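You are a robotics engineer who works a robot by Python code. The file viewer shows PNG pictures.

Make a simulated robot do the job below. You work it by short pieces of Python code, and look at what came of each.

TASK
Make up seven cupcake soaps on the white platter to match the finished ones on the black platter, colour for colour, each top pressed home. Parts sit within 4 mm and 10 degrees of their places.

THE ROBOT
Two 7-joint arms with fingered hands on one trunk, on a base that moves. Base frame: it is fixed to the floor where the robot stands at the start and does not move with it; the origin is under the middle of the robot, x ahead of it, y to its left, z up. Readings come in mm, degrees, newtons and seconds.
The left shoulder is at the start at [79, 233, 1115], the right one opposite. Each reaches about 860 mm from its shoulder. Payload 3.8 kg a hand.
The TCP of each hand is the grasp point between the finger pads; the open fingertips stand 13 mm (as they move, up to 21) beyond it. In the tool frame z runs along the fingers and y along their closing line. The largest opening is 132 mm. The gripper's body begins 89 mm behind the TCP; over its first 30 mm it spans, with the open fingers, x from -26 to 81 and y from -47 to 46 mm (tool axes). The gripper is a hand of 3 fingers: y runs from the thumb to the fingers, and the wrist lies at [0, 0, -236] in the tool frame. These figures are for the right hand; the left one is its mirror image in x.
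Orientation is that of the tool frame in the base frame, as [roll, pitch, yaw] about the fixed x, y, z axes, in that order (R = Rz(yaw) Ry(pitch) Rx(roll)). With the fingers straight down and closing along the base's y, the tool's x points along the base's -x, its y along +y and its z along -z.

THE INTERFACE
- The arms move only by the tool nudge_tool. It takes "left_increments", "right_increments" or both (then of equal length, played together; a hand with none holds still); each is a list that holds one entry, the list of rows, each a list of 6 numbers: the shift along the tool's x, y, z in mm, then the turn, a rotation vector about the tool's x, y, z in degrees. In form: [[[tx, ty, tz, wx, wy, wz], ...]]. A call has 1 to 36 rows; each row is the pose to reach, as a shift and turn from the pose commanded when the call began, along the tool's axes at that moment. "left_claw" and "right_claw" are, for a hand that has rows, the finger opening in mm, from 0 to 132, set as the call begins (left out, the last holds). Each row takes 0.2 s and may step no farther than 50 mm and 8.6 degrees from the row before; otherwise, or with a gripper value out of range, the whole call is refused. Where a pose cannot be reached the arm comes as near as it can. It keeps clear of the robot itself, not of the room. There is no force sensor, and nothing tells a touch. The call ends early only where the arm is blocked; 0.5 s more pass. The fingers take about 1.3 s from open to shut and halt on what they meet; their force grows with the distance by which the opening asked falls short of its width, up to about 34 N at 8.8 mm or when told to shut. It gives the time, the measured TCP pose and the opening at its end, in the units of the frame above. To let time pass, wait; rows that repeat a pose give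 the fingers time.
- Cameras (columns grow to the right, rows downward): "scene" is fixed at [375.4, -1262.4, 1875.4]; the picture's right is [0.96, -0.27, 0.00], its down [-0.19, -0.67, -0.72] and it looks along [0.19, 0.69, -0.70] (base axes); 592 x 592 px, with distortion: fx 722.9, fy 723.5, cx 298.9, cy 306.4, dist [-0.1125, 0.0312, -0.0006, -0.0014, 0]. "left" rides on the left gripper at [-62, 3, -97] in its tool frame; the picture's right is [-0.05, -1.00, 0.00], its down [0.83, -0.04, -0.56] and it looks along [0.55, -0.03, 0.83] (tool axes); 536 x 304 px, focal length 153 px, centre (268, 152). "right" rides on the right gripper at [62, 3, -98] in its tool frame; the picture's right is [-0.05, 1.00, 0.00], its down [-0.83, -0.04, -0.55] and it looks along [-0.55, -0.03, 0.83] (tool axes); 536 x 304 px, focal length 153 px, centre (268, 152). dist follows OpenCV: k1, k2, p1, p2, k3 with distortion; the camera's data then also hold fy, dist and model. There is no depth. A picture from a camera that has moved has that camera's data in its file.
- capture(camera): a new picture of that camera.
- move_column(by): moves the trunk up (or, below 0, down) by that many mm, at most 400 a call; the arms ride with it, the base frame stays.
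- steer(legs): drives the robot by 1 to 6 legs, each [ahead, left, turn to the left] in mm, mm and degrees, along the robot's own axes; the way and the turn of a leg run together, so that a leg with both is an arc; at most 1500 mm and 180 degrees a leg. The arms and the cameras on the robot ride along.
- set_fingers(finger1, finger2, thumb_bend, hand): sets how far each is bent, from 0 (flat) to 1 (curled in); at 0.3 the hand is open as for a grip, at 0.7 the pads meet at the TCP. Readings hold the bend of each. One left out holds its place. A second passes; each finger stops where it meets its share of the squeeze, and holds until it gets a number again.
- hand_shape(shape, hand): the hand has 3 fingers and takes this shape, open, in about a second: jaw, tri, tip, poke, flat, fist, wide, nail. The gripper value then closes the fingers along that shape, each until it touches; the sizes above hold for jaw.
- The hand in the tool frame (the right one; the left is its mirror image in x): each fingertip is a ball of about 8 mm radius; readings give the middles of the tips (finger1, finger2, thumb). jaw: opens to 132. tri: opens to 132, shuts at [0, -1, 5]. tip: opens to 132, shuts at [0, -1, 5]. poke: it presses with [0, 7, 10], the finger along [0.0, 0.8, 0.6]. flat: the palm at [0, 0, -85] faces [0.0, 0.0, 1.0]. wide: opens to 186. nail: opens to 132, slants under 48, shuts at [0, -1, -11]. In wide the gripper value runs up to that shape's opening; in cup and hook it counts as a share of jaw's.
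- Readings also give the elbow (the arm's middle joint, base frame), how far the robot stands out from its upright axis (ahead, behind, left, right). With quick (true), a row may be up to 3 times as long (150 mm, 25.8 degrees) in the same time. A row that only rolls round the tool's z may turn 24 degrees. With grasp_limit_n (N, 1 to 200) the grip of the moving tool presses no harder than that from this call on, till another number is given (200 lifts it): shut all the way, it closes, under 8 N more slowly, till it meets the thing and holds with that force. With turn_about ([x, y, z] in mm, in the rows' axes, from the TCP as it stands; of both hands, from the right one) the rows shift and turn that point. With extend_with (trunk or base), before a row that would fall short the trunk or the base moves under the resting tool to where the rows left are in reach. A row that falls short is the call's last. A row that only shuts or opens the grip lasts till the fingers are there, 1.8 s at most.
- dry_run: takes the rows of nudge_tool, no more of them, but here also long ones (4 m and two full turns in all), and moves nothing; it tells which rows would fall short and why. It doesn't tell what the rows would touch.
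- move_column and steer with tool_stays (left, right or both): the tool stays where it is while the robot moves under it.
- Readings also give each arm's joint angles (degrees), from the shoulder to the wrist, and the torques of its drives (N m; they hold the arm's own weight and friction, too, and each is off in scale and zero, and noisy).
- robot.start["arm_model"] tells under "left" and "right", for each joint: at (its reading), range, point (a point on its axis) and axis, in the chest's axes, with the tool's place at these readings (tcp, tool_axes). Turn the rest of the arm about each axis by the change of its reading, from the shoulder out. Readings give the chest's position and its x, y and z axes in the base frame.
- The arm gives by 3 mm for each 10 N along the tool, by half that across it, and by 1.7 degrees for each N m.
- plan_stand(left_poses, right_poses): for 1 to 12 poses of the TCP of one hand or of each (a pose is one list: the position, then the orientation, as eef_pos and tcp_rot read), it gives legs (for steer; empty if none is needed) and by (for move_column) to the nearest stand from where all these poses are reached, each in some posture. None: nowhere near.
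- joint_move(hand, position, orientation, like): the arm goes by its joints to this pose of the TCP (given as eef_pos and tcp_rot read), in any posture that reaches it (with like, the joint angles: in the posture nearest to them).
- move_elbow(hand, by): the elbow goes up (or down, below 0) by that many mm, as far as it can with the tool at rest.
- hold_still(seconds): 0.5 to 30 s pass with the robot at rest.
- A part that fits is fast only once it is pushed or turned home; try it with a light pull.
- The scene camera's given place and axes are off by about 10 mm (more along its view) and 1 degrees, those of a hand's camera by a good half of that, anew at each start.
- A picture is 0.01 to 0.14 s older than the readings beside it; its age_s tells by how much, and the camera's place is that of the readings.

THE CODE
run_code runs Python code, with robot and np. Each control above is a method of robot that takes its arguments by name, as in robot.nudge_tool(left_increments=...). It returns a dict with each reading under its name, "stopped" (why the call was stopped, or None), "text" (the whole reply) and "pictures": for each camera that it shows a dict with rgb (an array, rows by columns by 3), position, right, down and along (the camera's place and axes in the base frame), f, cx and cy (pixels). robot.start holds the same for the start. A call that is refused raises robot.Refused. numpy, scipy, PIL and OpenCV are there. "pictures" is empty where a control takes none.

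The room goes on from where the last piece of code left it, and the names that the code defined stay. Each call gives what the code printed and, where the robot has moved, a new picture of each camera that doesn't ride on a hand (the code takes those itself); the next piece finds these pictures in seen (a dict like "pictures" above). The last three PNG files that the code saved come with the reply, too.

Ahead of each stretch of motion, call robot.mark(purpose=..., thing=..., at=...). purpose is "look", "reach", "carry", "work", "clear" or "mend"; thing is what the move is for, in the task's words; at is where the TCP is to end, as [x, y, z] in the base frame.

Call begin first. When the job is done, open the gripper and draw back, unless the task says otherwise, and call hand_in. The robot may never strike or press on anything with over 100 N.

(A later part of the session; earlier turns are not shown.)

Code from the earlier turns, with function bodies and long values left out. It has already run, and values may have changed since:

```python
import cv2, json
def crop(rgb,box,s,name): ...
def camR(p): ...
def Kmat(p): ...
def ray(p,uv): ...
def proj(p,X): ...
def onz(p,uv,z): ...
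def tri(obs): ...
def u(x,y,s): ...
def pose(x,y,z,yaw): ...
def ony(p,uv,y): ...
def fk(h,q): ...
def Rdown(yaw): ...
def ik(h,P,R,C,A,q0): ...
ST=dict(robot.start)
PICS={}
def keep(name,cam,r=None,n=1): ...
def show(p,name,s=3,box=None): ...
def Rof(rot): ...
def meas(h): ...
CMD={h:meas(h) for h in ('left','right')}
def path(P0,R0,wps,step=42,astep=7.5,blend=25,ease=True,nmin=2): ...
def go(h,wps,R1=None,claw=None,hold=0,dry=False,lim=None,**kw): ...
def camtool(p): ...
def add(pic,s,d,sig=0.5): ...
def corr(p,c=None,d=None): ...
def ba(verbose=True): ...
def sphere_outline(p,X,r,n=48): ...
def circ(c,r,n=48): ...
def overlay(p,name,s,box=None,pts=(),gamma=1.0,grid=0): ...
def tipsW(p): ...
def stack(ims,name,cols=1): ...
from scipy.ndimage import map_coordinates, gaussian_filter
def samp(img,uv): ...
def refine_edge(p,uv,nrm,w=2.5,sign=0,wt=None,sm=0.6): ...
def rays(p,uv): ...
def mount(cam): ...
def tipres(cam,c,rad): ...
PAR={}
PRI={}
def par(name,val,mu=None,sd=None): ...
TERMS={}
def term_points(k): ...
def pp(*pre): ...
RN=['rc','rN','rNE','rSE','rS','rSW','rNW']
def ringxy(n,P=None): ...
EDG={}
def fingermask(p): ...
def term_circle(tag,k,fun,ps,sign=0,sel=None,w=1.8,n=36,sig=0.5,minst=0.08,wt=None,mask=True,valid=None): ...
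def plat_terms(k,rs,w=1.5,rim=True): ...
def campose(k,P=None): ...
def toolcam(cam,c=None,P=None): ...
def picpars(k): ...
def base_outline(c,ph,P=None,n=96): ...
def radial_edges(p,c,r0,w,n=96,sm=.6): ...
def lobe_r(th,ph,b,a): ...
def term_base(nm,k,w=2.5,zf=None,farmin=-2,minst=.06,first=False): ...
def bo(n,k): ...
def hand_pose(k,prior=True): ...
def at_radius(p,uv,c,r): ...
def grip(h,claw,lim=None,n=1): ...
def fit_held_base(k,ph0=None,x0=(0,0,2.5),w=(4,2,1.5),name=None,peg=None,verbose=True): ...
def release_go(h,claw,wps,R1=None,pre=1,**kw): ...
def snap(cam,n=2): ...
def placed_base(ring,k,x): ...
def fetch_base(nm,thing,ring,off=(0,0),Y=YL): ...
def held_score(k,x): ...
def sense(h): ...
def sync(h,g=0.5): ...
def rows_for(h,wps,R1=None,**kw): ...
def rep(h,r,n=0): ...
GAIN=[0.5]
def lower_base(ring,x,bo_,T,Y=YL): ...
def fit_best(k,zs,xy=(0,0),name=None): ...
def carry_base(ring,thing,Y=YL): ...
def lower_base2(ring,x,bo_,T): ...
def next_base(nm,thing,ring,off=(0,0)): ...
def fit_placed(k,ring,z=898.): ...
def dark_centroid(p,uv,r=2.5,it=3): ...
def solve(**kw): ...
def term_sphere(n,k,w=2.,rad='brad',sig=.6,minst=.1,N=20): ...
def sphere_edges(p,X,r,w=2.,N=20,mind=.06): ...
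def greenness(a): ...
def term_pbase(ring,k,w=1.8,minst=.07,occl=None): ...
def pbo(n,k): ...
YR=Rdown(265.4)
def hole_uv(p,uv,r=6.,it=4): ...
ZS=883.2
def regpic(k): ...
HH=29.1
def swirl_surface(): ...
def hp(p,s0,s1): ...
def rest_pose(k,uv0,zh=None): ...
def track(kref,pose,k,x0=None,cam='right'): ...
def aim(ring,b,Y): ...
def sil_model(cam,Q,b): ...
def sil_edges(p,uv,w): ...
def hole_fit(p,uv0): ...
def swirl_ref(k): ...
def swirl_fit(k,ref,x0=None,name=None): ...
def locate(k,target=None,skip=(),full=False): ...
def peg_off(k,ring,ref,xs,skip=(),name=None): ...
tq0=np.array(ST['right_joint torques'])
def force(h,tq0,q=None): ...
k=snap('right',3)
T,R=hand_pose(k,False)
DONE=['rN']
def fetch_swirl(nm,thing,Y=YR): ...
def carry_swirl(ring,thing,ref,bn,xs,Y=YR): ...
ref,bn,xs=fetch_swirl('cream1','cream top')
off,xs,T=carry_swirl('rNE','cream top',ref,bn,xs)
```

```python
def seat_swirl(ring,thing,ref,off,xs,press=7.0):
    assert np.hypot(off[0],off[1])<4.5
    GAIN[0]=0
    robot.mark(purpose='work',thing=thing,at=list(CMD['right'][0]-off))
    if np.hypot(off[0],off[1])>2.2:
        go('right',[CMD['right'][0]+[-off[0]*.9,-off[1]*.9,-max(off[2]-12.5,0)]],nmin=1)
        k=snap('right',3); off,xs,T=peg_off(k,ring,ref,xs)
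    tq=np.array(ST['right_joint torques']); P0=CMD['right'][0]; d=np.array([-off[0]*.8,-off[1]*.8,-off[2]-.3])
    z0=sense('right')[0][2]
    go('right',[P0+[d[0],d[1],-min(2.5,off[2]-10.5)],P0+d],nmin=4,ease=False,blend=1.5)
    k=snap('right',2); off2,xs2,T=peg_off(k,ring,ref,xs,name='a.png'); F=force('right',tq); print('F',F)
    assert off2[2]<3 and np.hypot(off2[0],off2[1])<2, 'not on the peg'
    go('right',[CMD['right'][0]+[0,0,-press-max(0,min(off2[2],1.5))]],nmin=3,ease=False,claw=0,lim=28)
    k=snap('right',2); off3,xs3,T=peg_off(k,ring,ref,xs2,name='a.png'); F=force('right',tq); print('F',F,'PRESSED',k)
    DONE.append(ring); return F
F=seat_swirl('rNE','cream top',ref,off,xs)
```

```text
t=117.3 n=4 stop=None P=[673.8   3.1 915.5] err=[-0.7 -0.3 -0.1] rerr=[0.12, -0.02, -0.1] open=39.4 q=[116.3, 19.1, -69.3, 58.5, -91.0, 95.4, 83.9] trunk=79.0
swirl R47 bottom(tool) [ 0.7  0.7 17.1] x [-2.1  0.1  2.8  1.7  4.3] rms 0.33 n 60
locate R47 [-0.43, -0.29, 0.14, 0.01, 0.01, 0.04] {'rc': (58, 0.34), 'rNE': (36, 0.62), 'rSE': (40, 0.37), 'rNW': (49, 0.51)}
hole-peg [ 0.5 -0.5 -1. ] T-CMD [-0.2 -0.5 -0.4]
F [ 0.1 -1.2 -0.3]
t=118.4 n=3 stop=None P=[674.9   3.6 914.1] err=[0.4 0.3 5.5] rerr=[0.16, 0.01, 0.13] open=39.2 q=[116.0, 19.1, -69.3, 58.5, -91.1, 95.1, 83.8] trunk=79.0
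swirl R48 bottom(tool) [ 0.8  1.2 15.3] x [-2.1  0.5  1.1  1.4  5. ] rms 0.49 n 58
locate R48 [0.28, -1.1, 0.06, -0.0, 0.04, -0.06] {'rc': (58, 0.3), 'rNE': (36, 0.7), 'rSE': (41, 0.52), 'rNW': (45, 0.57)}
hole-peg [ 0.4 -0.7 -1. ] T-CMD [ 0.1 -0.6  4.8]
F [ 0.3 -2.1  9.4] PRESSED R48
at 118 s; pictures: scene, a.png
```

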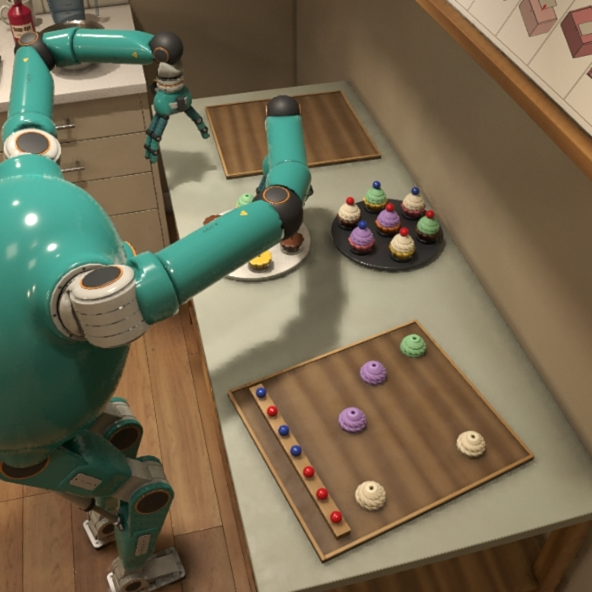

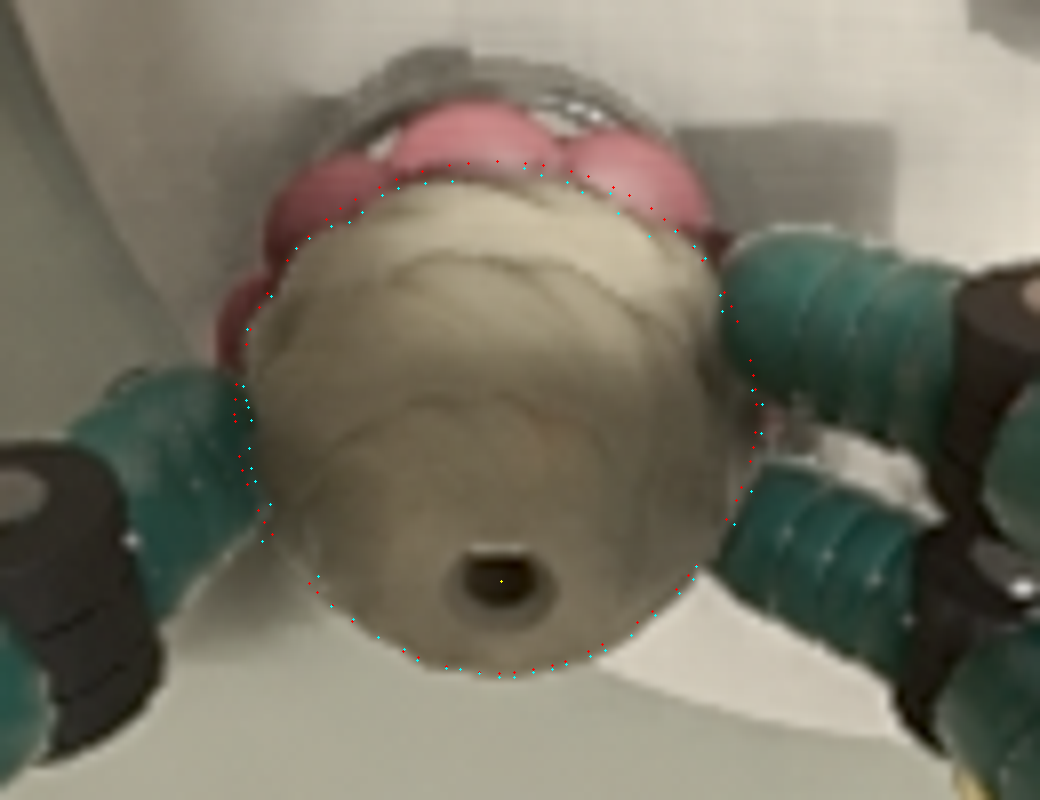

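```python
def unload():
    GAIN[0]=0; P=sense('right')[0]; d=P-CMD['right'][0]
    go('right',[CMD['right'][0]+[0,0,d[2]-.3]],nmin=1)
unload()
ref,bn,xs=fetch_swirl('cream3','cream top')
kl=snap('left',3); ks=snap('scene',4)
def side_check(kl,ks,name='c.png'):
    ims=[]
    for k,box,s in ((kl,(200,180,370,304),7),(ks,(190,170,320,285),7)):
        p=campose(k); ims.append(overlay(p,None,s,box,[np.vstack([pbo(n,k)[::2] for n in RN]),proj(p,[np.r_[PAR['B_'+n][:2],PAR['zbtop'][0]+HH] for n in DONE]),proj(p,np.vstack([circ(np.r_[PAR['B_'+n][:2],PAR['zbtop'][0]+30.2],9.5,16) for n in DONE]))],gamma=.75))
    stack(ims,name,1)
side_check(kl,ks)
off,xs,T=carry_swirl('rNW','cream top',ref,bn,xs)
```

```text
t=119.0 n=1 stop=None P=[674.4   4.2 914. ] err=[-0.1  0.8  0.2] rerr=[-0.09, 0.07, -0.05] open=39.1 q=[116.2, 19.1, -69.3, 58.6, -91.1, 95.2, 83.9] trunk=79.0
t=124.6 n=21 stop=None P=[ 633.8 -704.8  882. ] err=[ 0.6 -0.8 -1.5] rerr=[0.0, -0.01, -0.06] open=67.4 q=[76.5, 124.7, -79.2, 101.7, -66.7, 65.5, 13.0] trunk=79.0
to grasp [-1.   0.8  1.2] hole vs map [-0.4  0.  -0. ]
ref [-0.7  2.5 13.7] -0.41 0.71
t=126.5 n=0 stop=None P=[ 634.7 -704.5  882.9] err=[ 1.3 -0.2 -0. ] rerr=[-0.0, -0.06, 0.04] open=41.2 q=[76.5, 124.7, -79.1, 101.9, -66.8, 65.4, 13.2] trunk=79.0
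[[11.8, 29.3, 4.4], [-11.5, 29.0, 5.0], [0.1, -28.4, 4.4]] [0.58, 0.58, 0.58]
swirl R50 bottom(tool) [ 0.1  2.4 13.4] x [ 0.7 -0.2 -0.3 -0.7  0.7] rms 0.24 n 65
t=131.0 n=20 stop=None P=[525.   13.2 927.2] err=[ 1.1 -1.7  0.6] rerr=[-0.12, -0.11, 0.04] open=40.5 q=[116.9, 18.2, -68.1, 86.0, -88.1, 96.4, 112.6] trunk=79.0
swirl R53 bottom(tool) [ 0.5  2.  14.2] x [ 0.6 -0.6  0.5 -0.4  3.5] rms 0.32 n 64
locate R53 [0.74, -0.73, 0.12, -0.01, -0.06, -0.08] {'rc': (58, 0.34), 'rN': (19, 0.31), 'rNE': (27, 0.82), 'rSW': (44, 0.41), 'rNW': (23, 0.34)}
hole-peg [ 0.5 -2.6 13.3] T-CMD [ 0.2 -2.1  0.1]
at 131 s; pictures: scene, c.png, a.png, b.png
```

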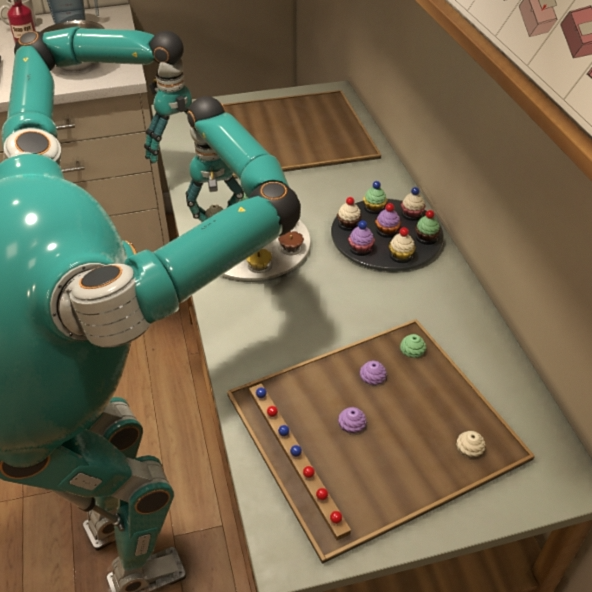

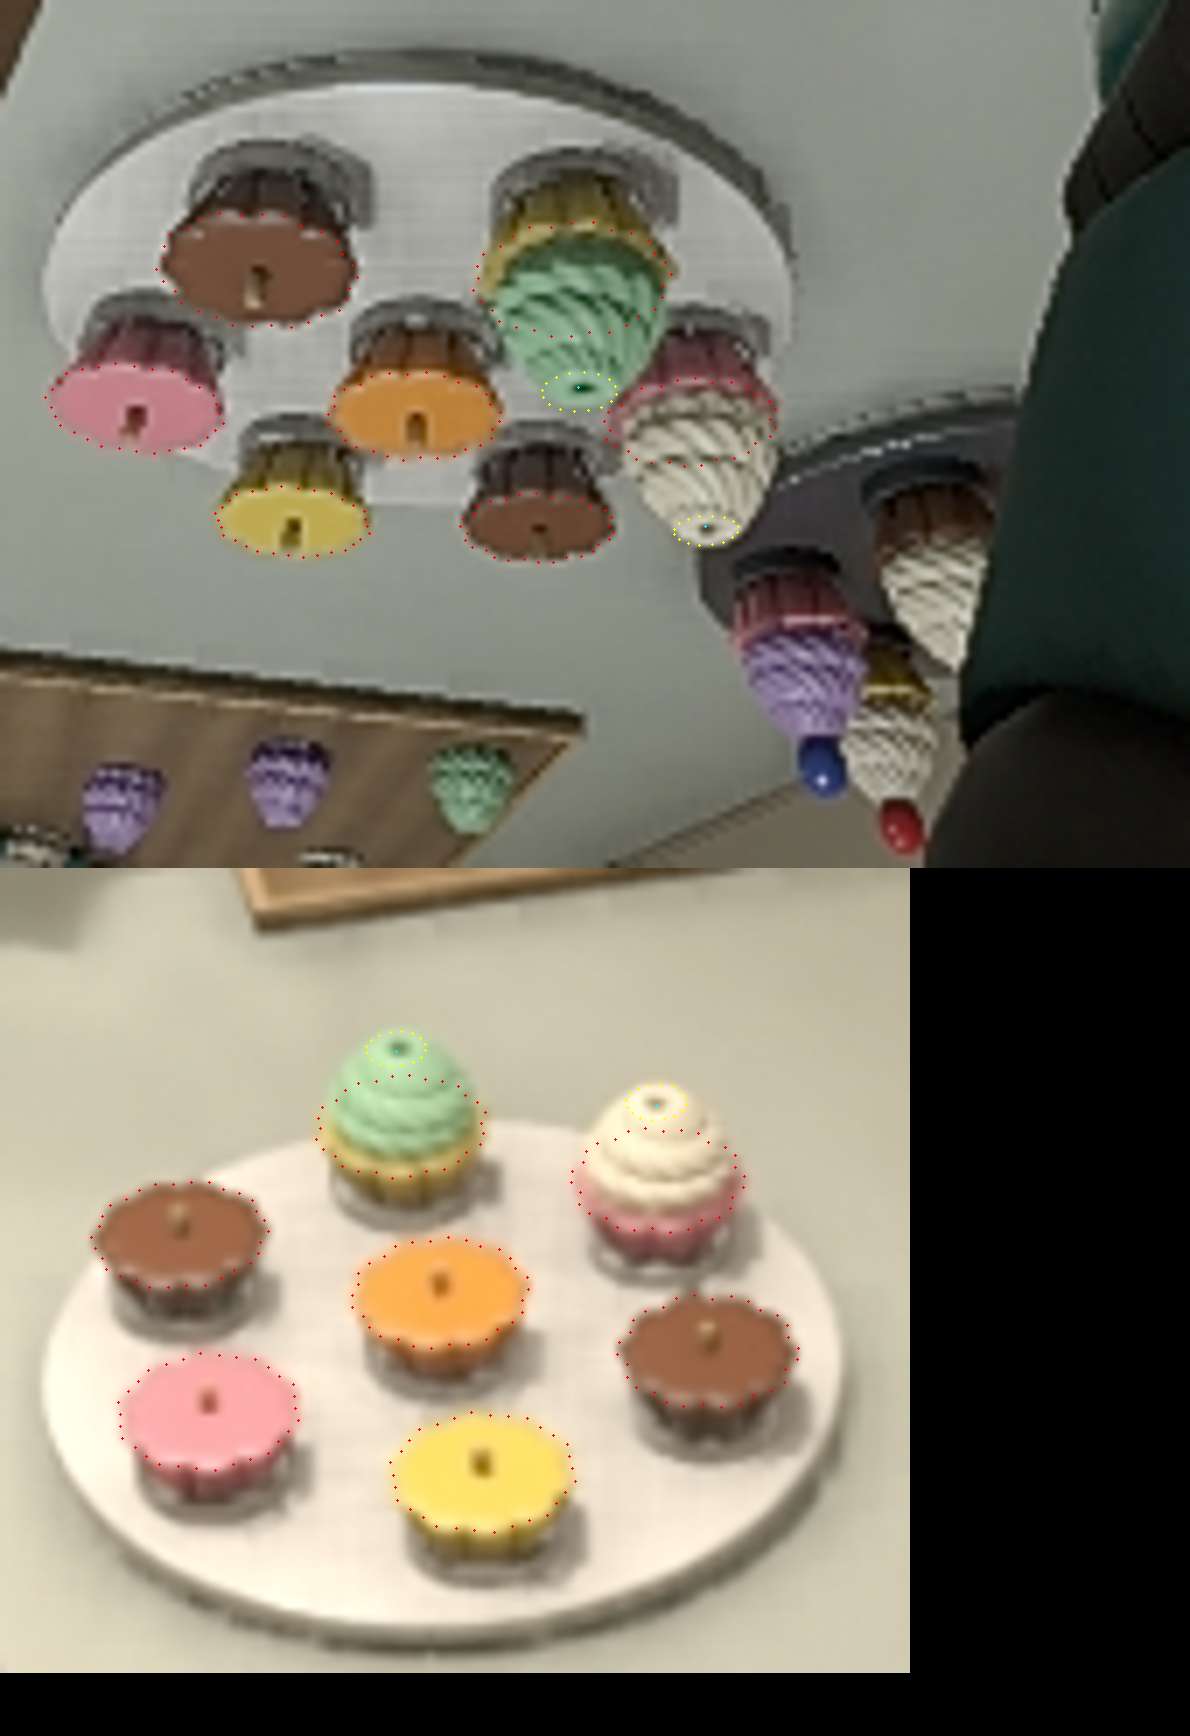

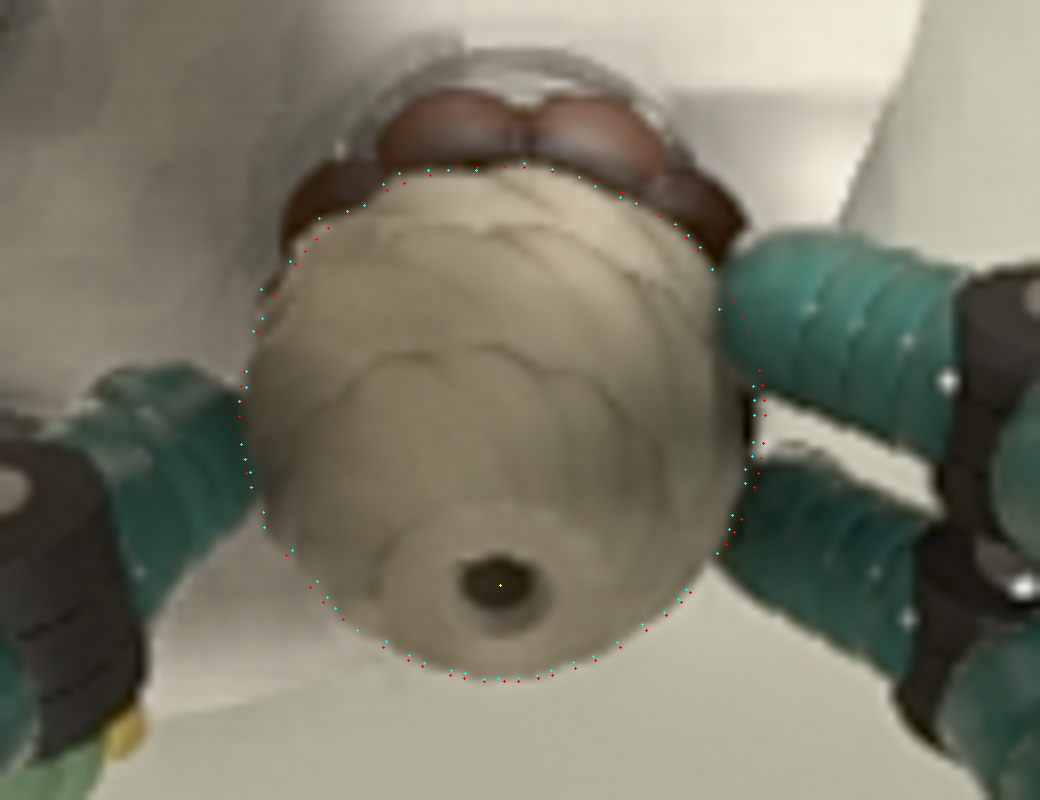

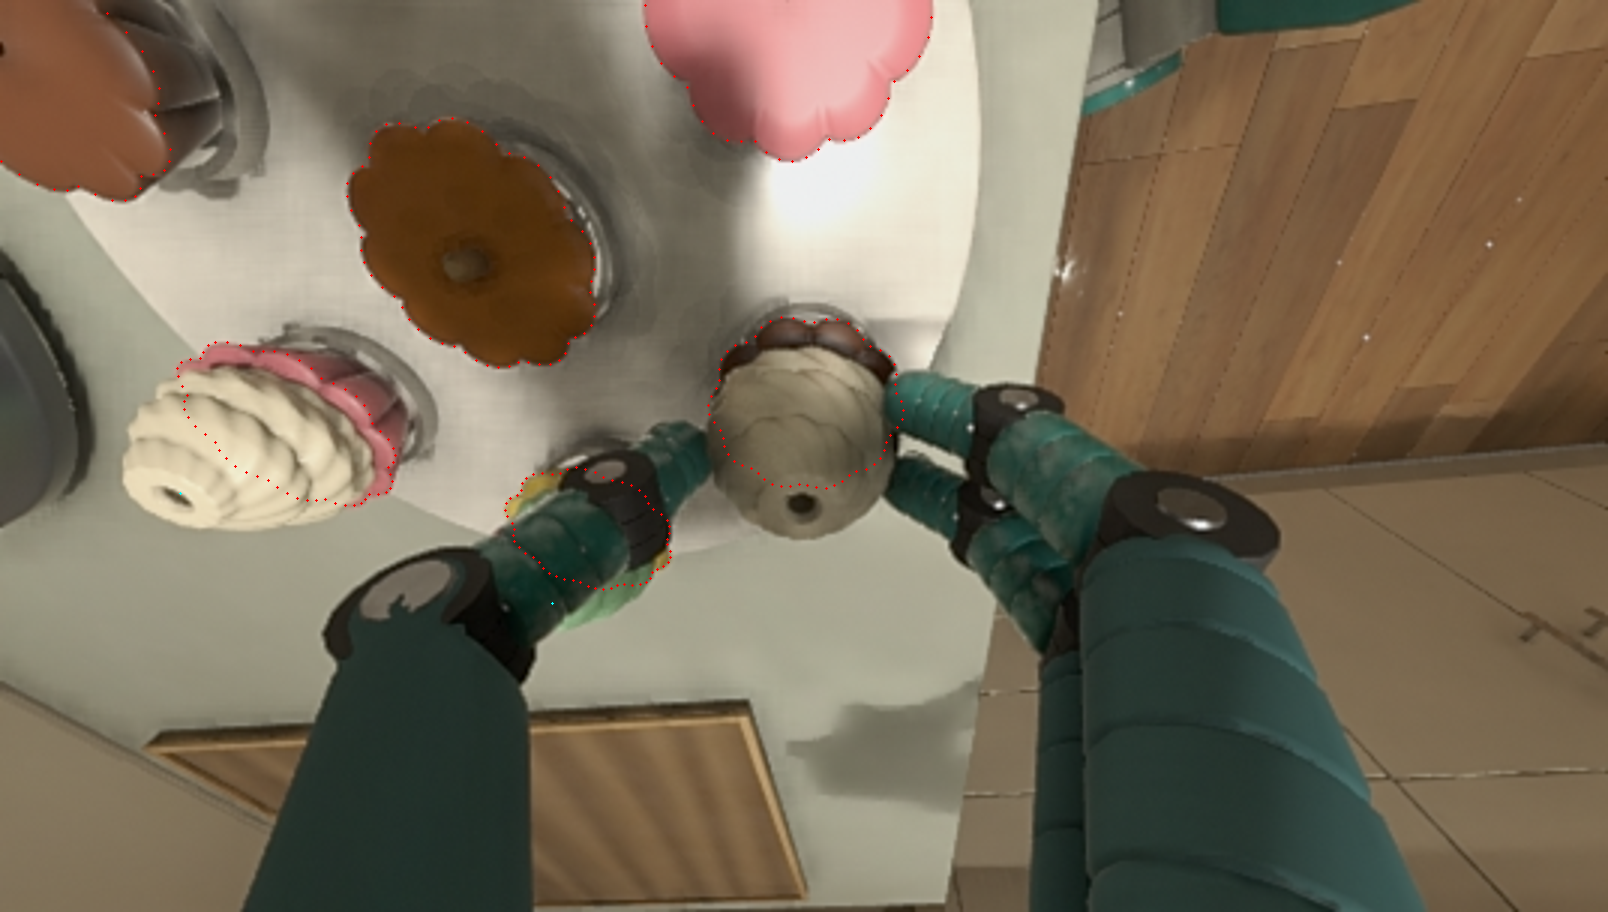

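```python
def hole_in(p,X,search=4):
    uv0=proj(p,X)[0]; H,W=p['rgb'].shape[:2]
    if (X-p['position'])@p['along']<20 or not(10<uv0[0]<W-10 and 8<uv0[1]<H-8): return None
    if p['cam']!='scene' and fingermask(p)[int(uv0[1]),int(uv0[0])]: return None
    ring=proj(p,circ(X,3.,24))-uv0; Cv=np.cov(ring.T)*2+np.eye(2)*.6; Ci=np.linalg.inv(Cv)
    g=p['rgb'].mean(2); yy,xx=np.mgrid[:H,:W]; sg=np.sqrt(np.sqrt(np.linalg.det(Cv)))
    lg=np.log(g+10); dg=gaussian_filter(lg,sg*.55)-gaussian_filter(lg,sg*1.4); m=(xx-uv0[0])**2+(yy-uv0[1])**2<=search**2
    i=np.argmin(np.where(m,dg,9)); uv=np.array([xx.ravel()[i],yy.ravel()[i]],float)
    for _ in range(4):
        D=np.stack([xx-uv[0],yy-uv[1]],-1); m=np.einsum('...i,ij,...j',D,Ci,D)<=1.7**2; v=g[m]; lo=v.min(); hi=np.percentile(v,75)
        if lo>.75*hi: return None
        w=np.clip((lo+.55*(hi-lo)-v)/(.35*(hi-lo)),0,1); uv=np.array([w@xx[m],w@yy[m]])/w.sum()
    return uv
par('zH',PAR['zbtop'][0]+HH,sd=2)
def ensure_H(n):
    if 'pt_H_'+n not in PAR:
        par('pt_H_'+n,np.r_[PAR['B_'+n][:2],PAR['zH'][0]])
        TERMS['Hpl'+n]=(['pt_H_'+n,'zH','plat'],lambda P,n=n:np.r_[(P['pt_H_'+n][:2]-ringxy(n,P))/.8,(P['pt_H_'+n][2]-P['zH'][0])/.4])
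def add_holes(k,rings,search=4,sig=.4):
    p=campose(k); pts={}
    for n in rings:
        ensure_H(n); uv=hole_in(p,PAR['pt_H_'+n],search)
        if uv is not None: pts['H_'+n]=uv
    if pts: add(k,1,pts,sig); term_points(k)
    return pts
def locate(k,target=None,skip=(),full=False):
    occ=np.zeros((304,536),np.uint8); cv2.circle(occ,(267,147),35,1,-1); occ=occ>0
    for w in (2.8,1.6):
        for n in RN:
            if n not in skip and n not in DONE: term_pbase(n,k,w,occl=occ)
        plat_terms(k,[]); pts=add_holes(k,[n for n in DONE if np.linalg.norm(PAR['B_'+n][:2]-PICS[k]['tcp'][:2])>20],sig=.8)
        solve(it=3,free=['d_'+k]+[n for n in PAR if n.startswith('bias_'+k+'r')])
    print('locate',k,np.round(PAR['d_'+k]-PRI['d_'+k][0],2).tolist()[:3],{t[2:-len(k)-1]:(len(EDG[(k,t[:-len(k)-1])]),round(float(np.sqrt(np.mean(f(PAR)**2))),2)) for t,(ps,f) in TERMS.items() if t.startswith('B_') and t.endswith('_'+k)},{n:(uv-proj(campose(k),PAR['pt_'+n])[0]).round(1).tolist() for n,uv in pts.items()})
F=seat_swirl('rNW','cream top',ref,off,xs)
assert F[2]>6
unload()
ref,bn,xs=fetch_swirl('purple1','purple top')
kl=snap('left',3); ks=snap('scene',4); side_check(kl,ks); CHK=[(kl,ks,list(DONE))]
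off,xs,T=carry_swirl('rc','purple top',ref,bn,xs)
```

```text
t=131.5 n=1 stop=None P=[524.3  16.7 926. ] err=[ 0.8 -0.5  0.2] rerr=[0.04, 0.07, -0.05] open=39.9 q=[117.0, 17.6, -68.3, 85.1, -88.2, 96.2, 112.4] trunk=79.0
swirl R54 bottom(tool) [-0.2  2.4 14.2] x [-0.1 -0.6  0.5 -2.8  4. ] rms 0.26 n 61
locate R54 [0.1, -0.76, 0.23] {'rc': (58, 0.37), 'rSW': (39, 0.56), 'rNW': (28, 0.54)} {'H_rNE': [-1.5, 0.8]}
hole-peg [ 0.   1.5 11.9] T-CMD [ 0.5 -1.1 -0.5]
t=132.6 n=4 stop=None P=[523.1  15.8 914.7] err=[-0.3 -0.2  1.1] rerr=[0.06, -0.1, 0.02] open=39.9 q=[116.1, 17.5, -69.0, 85.7, -89.0, 95.4, 112.7] trunk=79.0
swirl R55 bottom(tool) [-0.4  2.3 14.5] x [-0.4 -0.5  0.8 -1.8  4.3] rms 0.39 n 62
locate R55 [0.11, -0.44, -0.44] {'rc': (57, 0.37), 'rSW': (41, 0.51), 'rNW': (17, 0.91)} {'H_rNE': [-1.3, 1.0]}
hole-peg [-1.   0.8  1.1] T-CMD [-0.7 -0.8  1.2]
F [ 0.9 -2.8  4.4]
t=133.6 n=3 stop=None P=[522.6  15.4 913.4] err=[-0.9 -0.5  7.9] rerr=[0.1, 0.27, 0.09] open=40.2 q=[115.8, 17.5, -69.1, 85.7, -89.1, 95.2, 112.5] trunk=79.0
swirl R56 bottom(tool) [-0.8  2.1 13.3] x [-0.6 -0.3 -0.3  0.4  3.7] rms 0.4 n 62
locate R56 [-0.04, -0.92, -0.11] {'rc': (58, 0.36), 'rSW': (38, 0.37)} {'H_rNE': [-1.4, 1.2]}
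hole-peg [-1.2  0.5  0.4] T-CMD [-1.1 -1.4  7.5]
F [-0.6 -8.2 19.1] PRESSED R56
t=134.3 n=1 stop=None P=[522.7  15.3 914.4] err=[-0.8 -0.7  1.3] rerr=[-0.18, -0.13, -0.01] open=39.9 q=[116.0, 17.6, -69.1, 85.7, -89.0, 95.4, 112.6] trunk=79.0
t=139.0 n=17 stop=None P=[ 720.4 -466.3  882.7] err=[ 0.1  0.2 -0.8] rerr=[0.09, 0.01, -0.03] open=67.6 q=[80.9, 91.2, -57.3, 104.5, -84.3, 85.3, 54.0] trunk=79.0
to grasp [ 0.4 -0.6  0.5] hole vs map [ 0.4 -0.4 -0. ]
ref [ 0.6  1.  14.4] 0.05 0.57
t=140.3 n=0 stop=None P=[ 719.3 -465.6  883.2] err=[-1.   0.8 -0. ] rerr=[0.02, 0.07, -0.0] open=41.5 q=[80.9, 91.2, -57.3, 104.5, -84.2, 85.3, 54.0] trunk=79.0
[[11.8, 31.2, 5.5], [-12.1, 31.1, 5.3], [0.2, -28.7, 5.0]] [0.56, 0.56, 0.59]
swirl R58 bottom(tool) [ 1.   3.  14.4] x [0.4 2.1 0.  0.2 0.2] rms 0.17 n 67
t=143.6 n=14 stop=None P=[595.7 -33.2 926.7] err=[-1.2  1.3 -0.9] rerr=[-0.06, -0.13, -0.12] open=40.7 q=[113.4, 27.6, -66.5, 86.5, -89.1, 98.0, 103.0] trunk=79.0
swirl R61 bottom(tool) [ 2.3  2.8 14.5] x [0.8 2.3 0.2 3.6 6.3] rms 0.22 n 63
locate R61 [-0.52, -1.26, 0.28] {'rc': (40, 0.54), 'rSE': (45, 0.42), 'rS': (39, 0.67), 'rSW': (58, 0.39)} {'H_rN': [-0.4, 1.1]}
hole-peg [-0.9 -1.1 12. ] T-CMD [-1.   0.2 -1.9]
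at 144 s; pictures: scene, c.png, a.png, b.png
```

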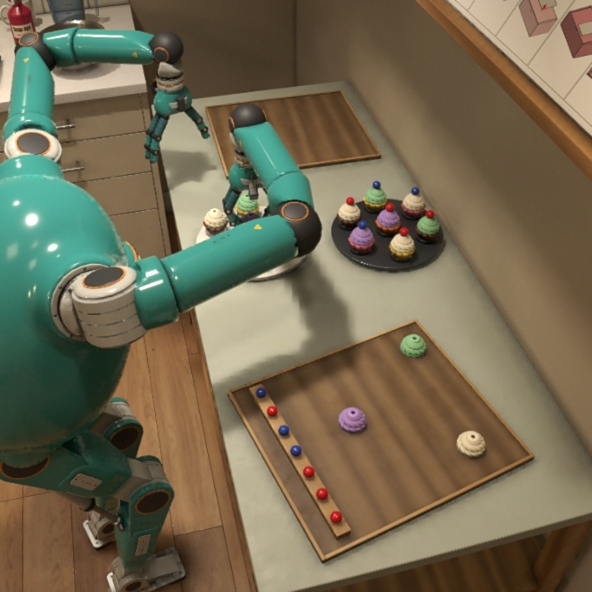

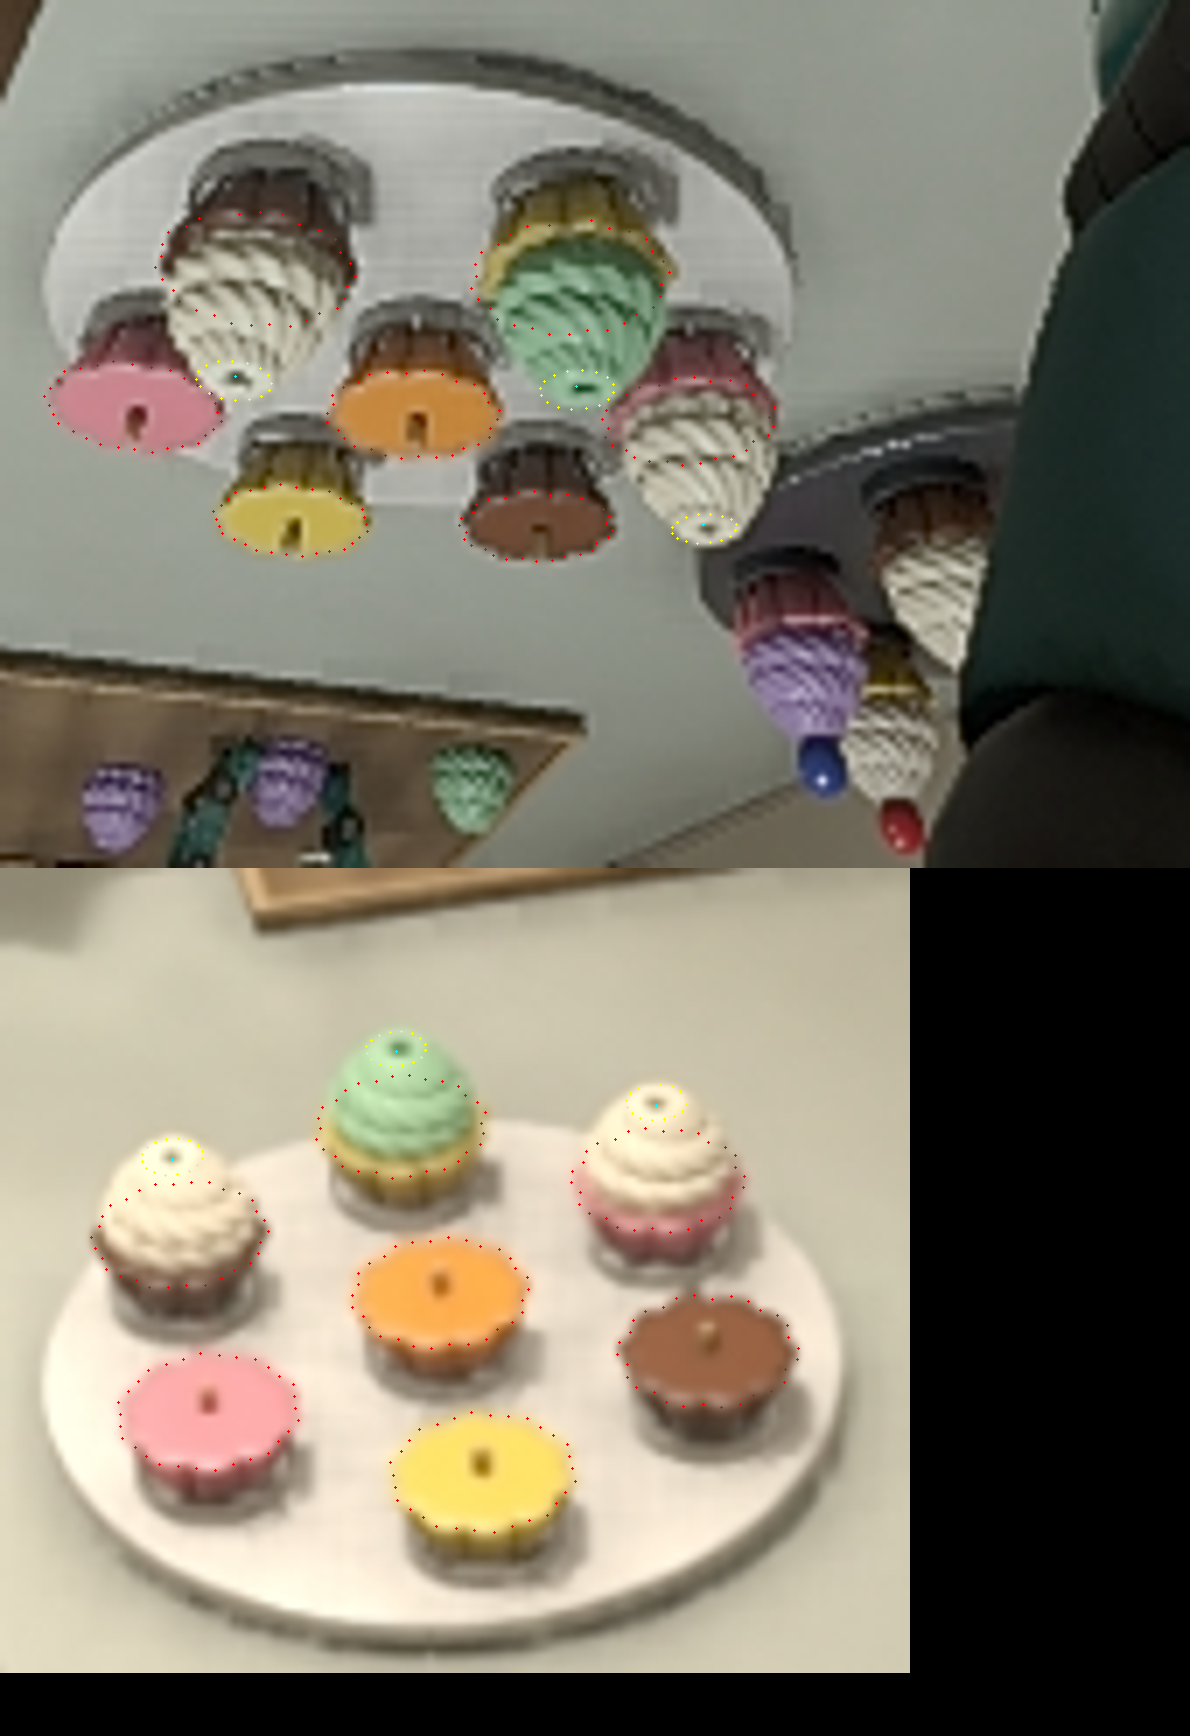

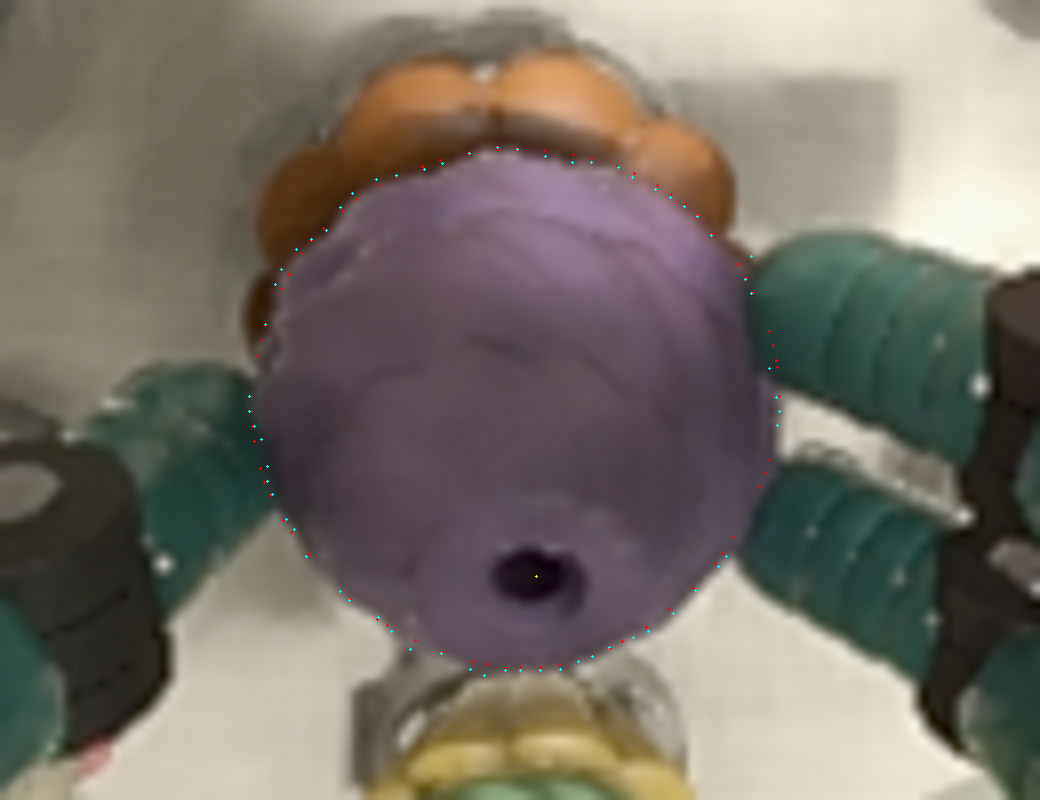

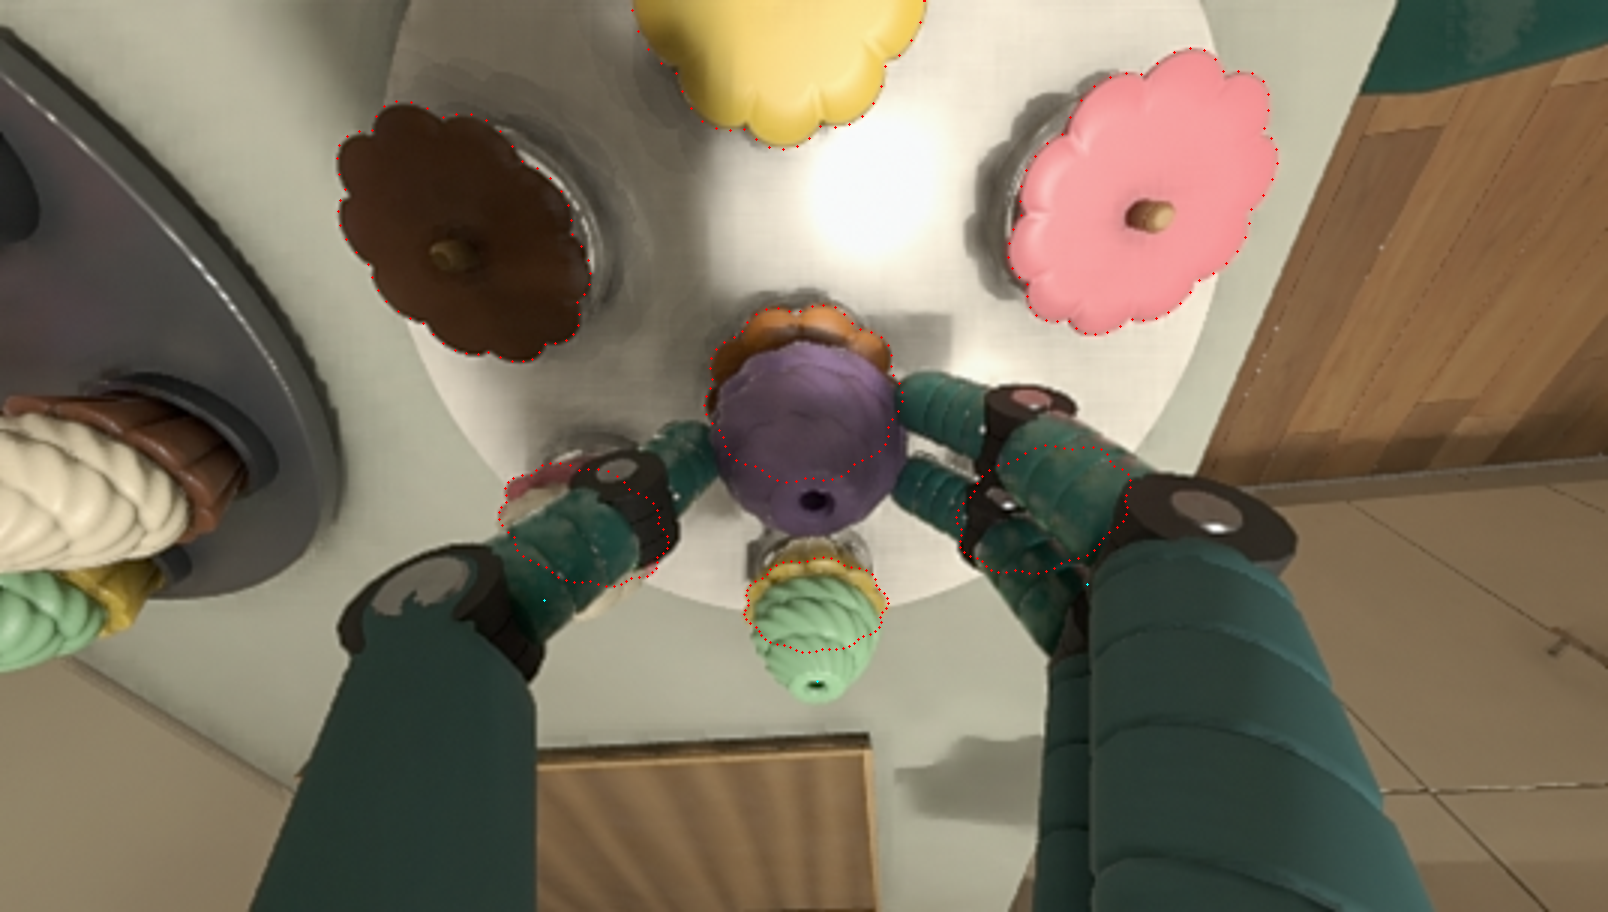

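```python
for k in ('R40','R41','R42','R47','R48','R55','R56'):
    for t in [t for t in TERMS if t.endswith('_'+k)]: TERMS.pop(t)
for kl_,ks_,dn in CHK: add_holes(kl_,dn,2.5,.3); add_holes(ks_,dn,2.5,.25)
solve(it=3); pp('cal_r','zb','zH','zhole','pt_H')
ref=swirl_ref(ref['k']); off,xs,T=peg_off('R61','rc',ref,xs)
F=seat_swirl('rc','purple top',ref,off,xs)
assert F[2]>6
unload()
ref,bn,xs=fetch_swirl('green2','green top')
kl=snap('left',3); ks=snap('scene',4); side_check(kl,ks); CHK.append((kl,ks,list(DONE)))
off,xs,T=carry_swirl('rSE','green top',ref,bn,xs)
```

```text
cal_right [1.23, -1.41, 7.63, -0.52, -0.02, 0.28] +- [0.24, 0.33, 0.48, 0.06, 0.04, 0.04]
zberry [891.14] +- [0.57]
zbtop [899.46] +- [0.52]
zhole [897.41] +- [0.59]
zH [929.39] +- [0.63]
pt_H_rN [601.3, 52.99, 929.33] +- [0.41, 0.54, 0.63]
pt_H_rNE [673.08, 2.89, 929.54] +- [0.46, 0.42, 0.61]
pt_H_rNW [521.53, 15.49, 929.36] +- [0.42, 0.58, 0.65]
swirl R61 bottom(tool) [ 2.5  2.7 14.5] x [0.8 2.4 0.2 3.6 6.3] rms 0.23 n 63
locate R61 [-0.47, -0.85, 0.04] {'rc': (39, 0.48), 'rSE': (46, 0.39), 'rS': (42, 0.65), 'rSW': (58, 0.29)} {'H_rN': [0.2, 0.1]}
hole-peg [-0.8 -1.3 12.2] T-CMD [-0.9  0.4 -1.5]
t=144.7 n=4 stop=None P=[596.5 -32.7 914.9] err=[-1.1  0.8 -0.2] rerr=[0.05, 0.11, 0.04] open=40.7 q=[112.5, 27.3, -67.1, 86.5, -90.0, 97.1, 102.9] trunk=79.0
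swirl R62 bottom(tool) [ 2.5  2.8 14.8] x [0.6 2.3 0.5 3.  6.9] rms 0.26 n 64
locate R62 [-0.25, -0.1, -0.55] {'rc': (28, 0.79), 'rSE': (40, 0.4), 'rS': (36, 0.51), 'rSW': (57, 0.39)} {'H_rN': [0.1, 0.1]}
hole-peg [-0.2 -0.3  1. ] T-CMD [-0.9  0.3  0.2]
F [ 0.3 -0.1 -0.2]
t=145.6 n=3 stop=None P=[595.7 -33.3 913.6] err=[-1.9  0.2  6.5] rerr=[0.17, 0.15, 0.2] open=38.7 q=[112.2, 27.4, -67.1, 86.4, -90.1, 96.7, 102.6] trunk=79.0
swirl R63 bottom(tool) [ 2.4  3.1 14. ] x [ 0.8  2.6 -0.3  2.7  5.4] rms 0.27 n 63
locate R63 [-0.65, -0.08, 0.35] {'rc': (28, 0.71), 'rSE': (48, 0.46), 'rS': (37, 0.53), 'rSW': (58, 0.41)} {'H_rN': [0.3, 0.1]}
hole-peg [-1.  -0.2 -0.2] T-CMD [-1.3  0.2  6.2]
F [-1.7 -2.1 11.8] PRESSED R63
t=146.1 n=1 stop=None P=[597.6 -31.8 913. ] err=[-0.   1.7 -0.3] rerr=[-0.02, 0.13, -0.06] open=38.5 q=[112.3, 27.4, -67.1, 86.2, -89.9, 96.9, 102.4] trunk=79.0
t=150.4 n=15 stop=None P=[ 812.7 -425.4  885.4] err=[-2.  -1.7  1.9] rerr=[-0.2, -0.45, -0.06] open=67.5 q=[90.1, 73.5, -59.5, 79.1, -90.0, 92.0, 46.2] trunk=79.0
to grasp [ 1.8  1.2 -2.2] hole vs map [-0.2 -0.6  0. ]
t=151.0 n=1 stop=None P=[ 814.5 -423.4  885.5] err=[-1.   0.   3.3] rerr=[-0.01, -0.19, -0.17] open=67.3 q=[90.3, 73.0, -59.5, 78.6, -90.3, 91.9, 46.2] trunk=79.0
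ref [ 0.   1.9 17.2] -0.03 0.95
t=153.2 n=0 stop=None P=[ 814.8 -422.4  884.6] err=[-0.3  1.   1.1] rerr=[0.03, 0.26, 0.16] open=39.6 q=[90.3, 72.9, -59.6, 78.4, -90.2, 91.9, 46.0] trunk=79.0
[[12.7, 25.6, 5.7], [-12.2, 23.8, 5.1], [-0.3, -31.7, 4.2]] [0.6, 0.6, 0.56]
swirl R66 bottom(tool) [ 0.3 -1.5 16.2] x [-0.  -3.7 -1.  -2.   1.9] rms 0.25 n 64
t=156.0 n=12 stop=None P=[663.2 -83.3 930.4] err=[-1.8  1.   0.8] rerr=[-0.02, 0.29, 0.23] open=39.6 q=[109.9, 35.1, -64.6, 83.4, -90.5, 99.2, 91.6] trunk=79.0
swirl R69 bottom(tool) [ 0.8 -1.6 16.9] x [ 0.4 -3.8 -0.3 -2.   2. ] rms 0.35 n 62
locate R69 [-0.25, 0.61, -0.67] {'rSE': (22, 0.63), 'rS': (97, 0.65), 'rSW': (54, 0.54)} {'H_rN': [0.7, -0.1], 'H_rNE': [0.0, 0.1]}
hole-peg [-1.4  0.2 14.8] T-CMD [-1.4  0.8  1.5]
at 156 s; pictures: scene, c.png, a.png, b.png
```

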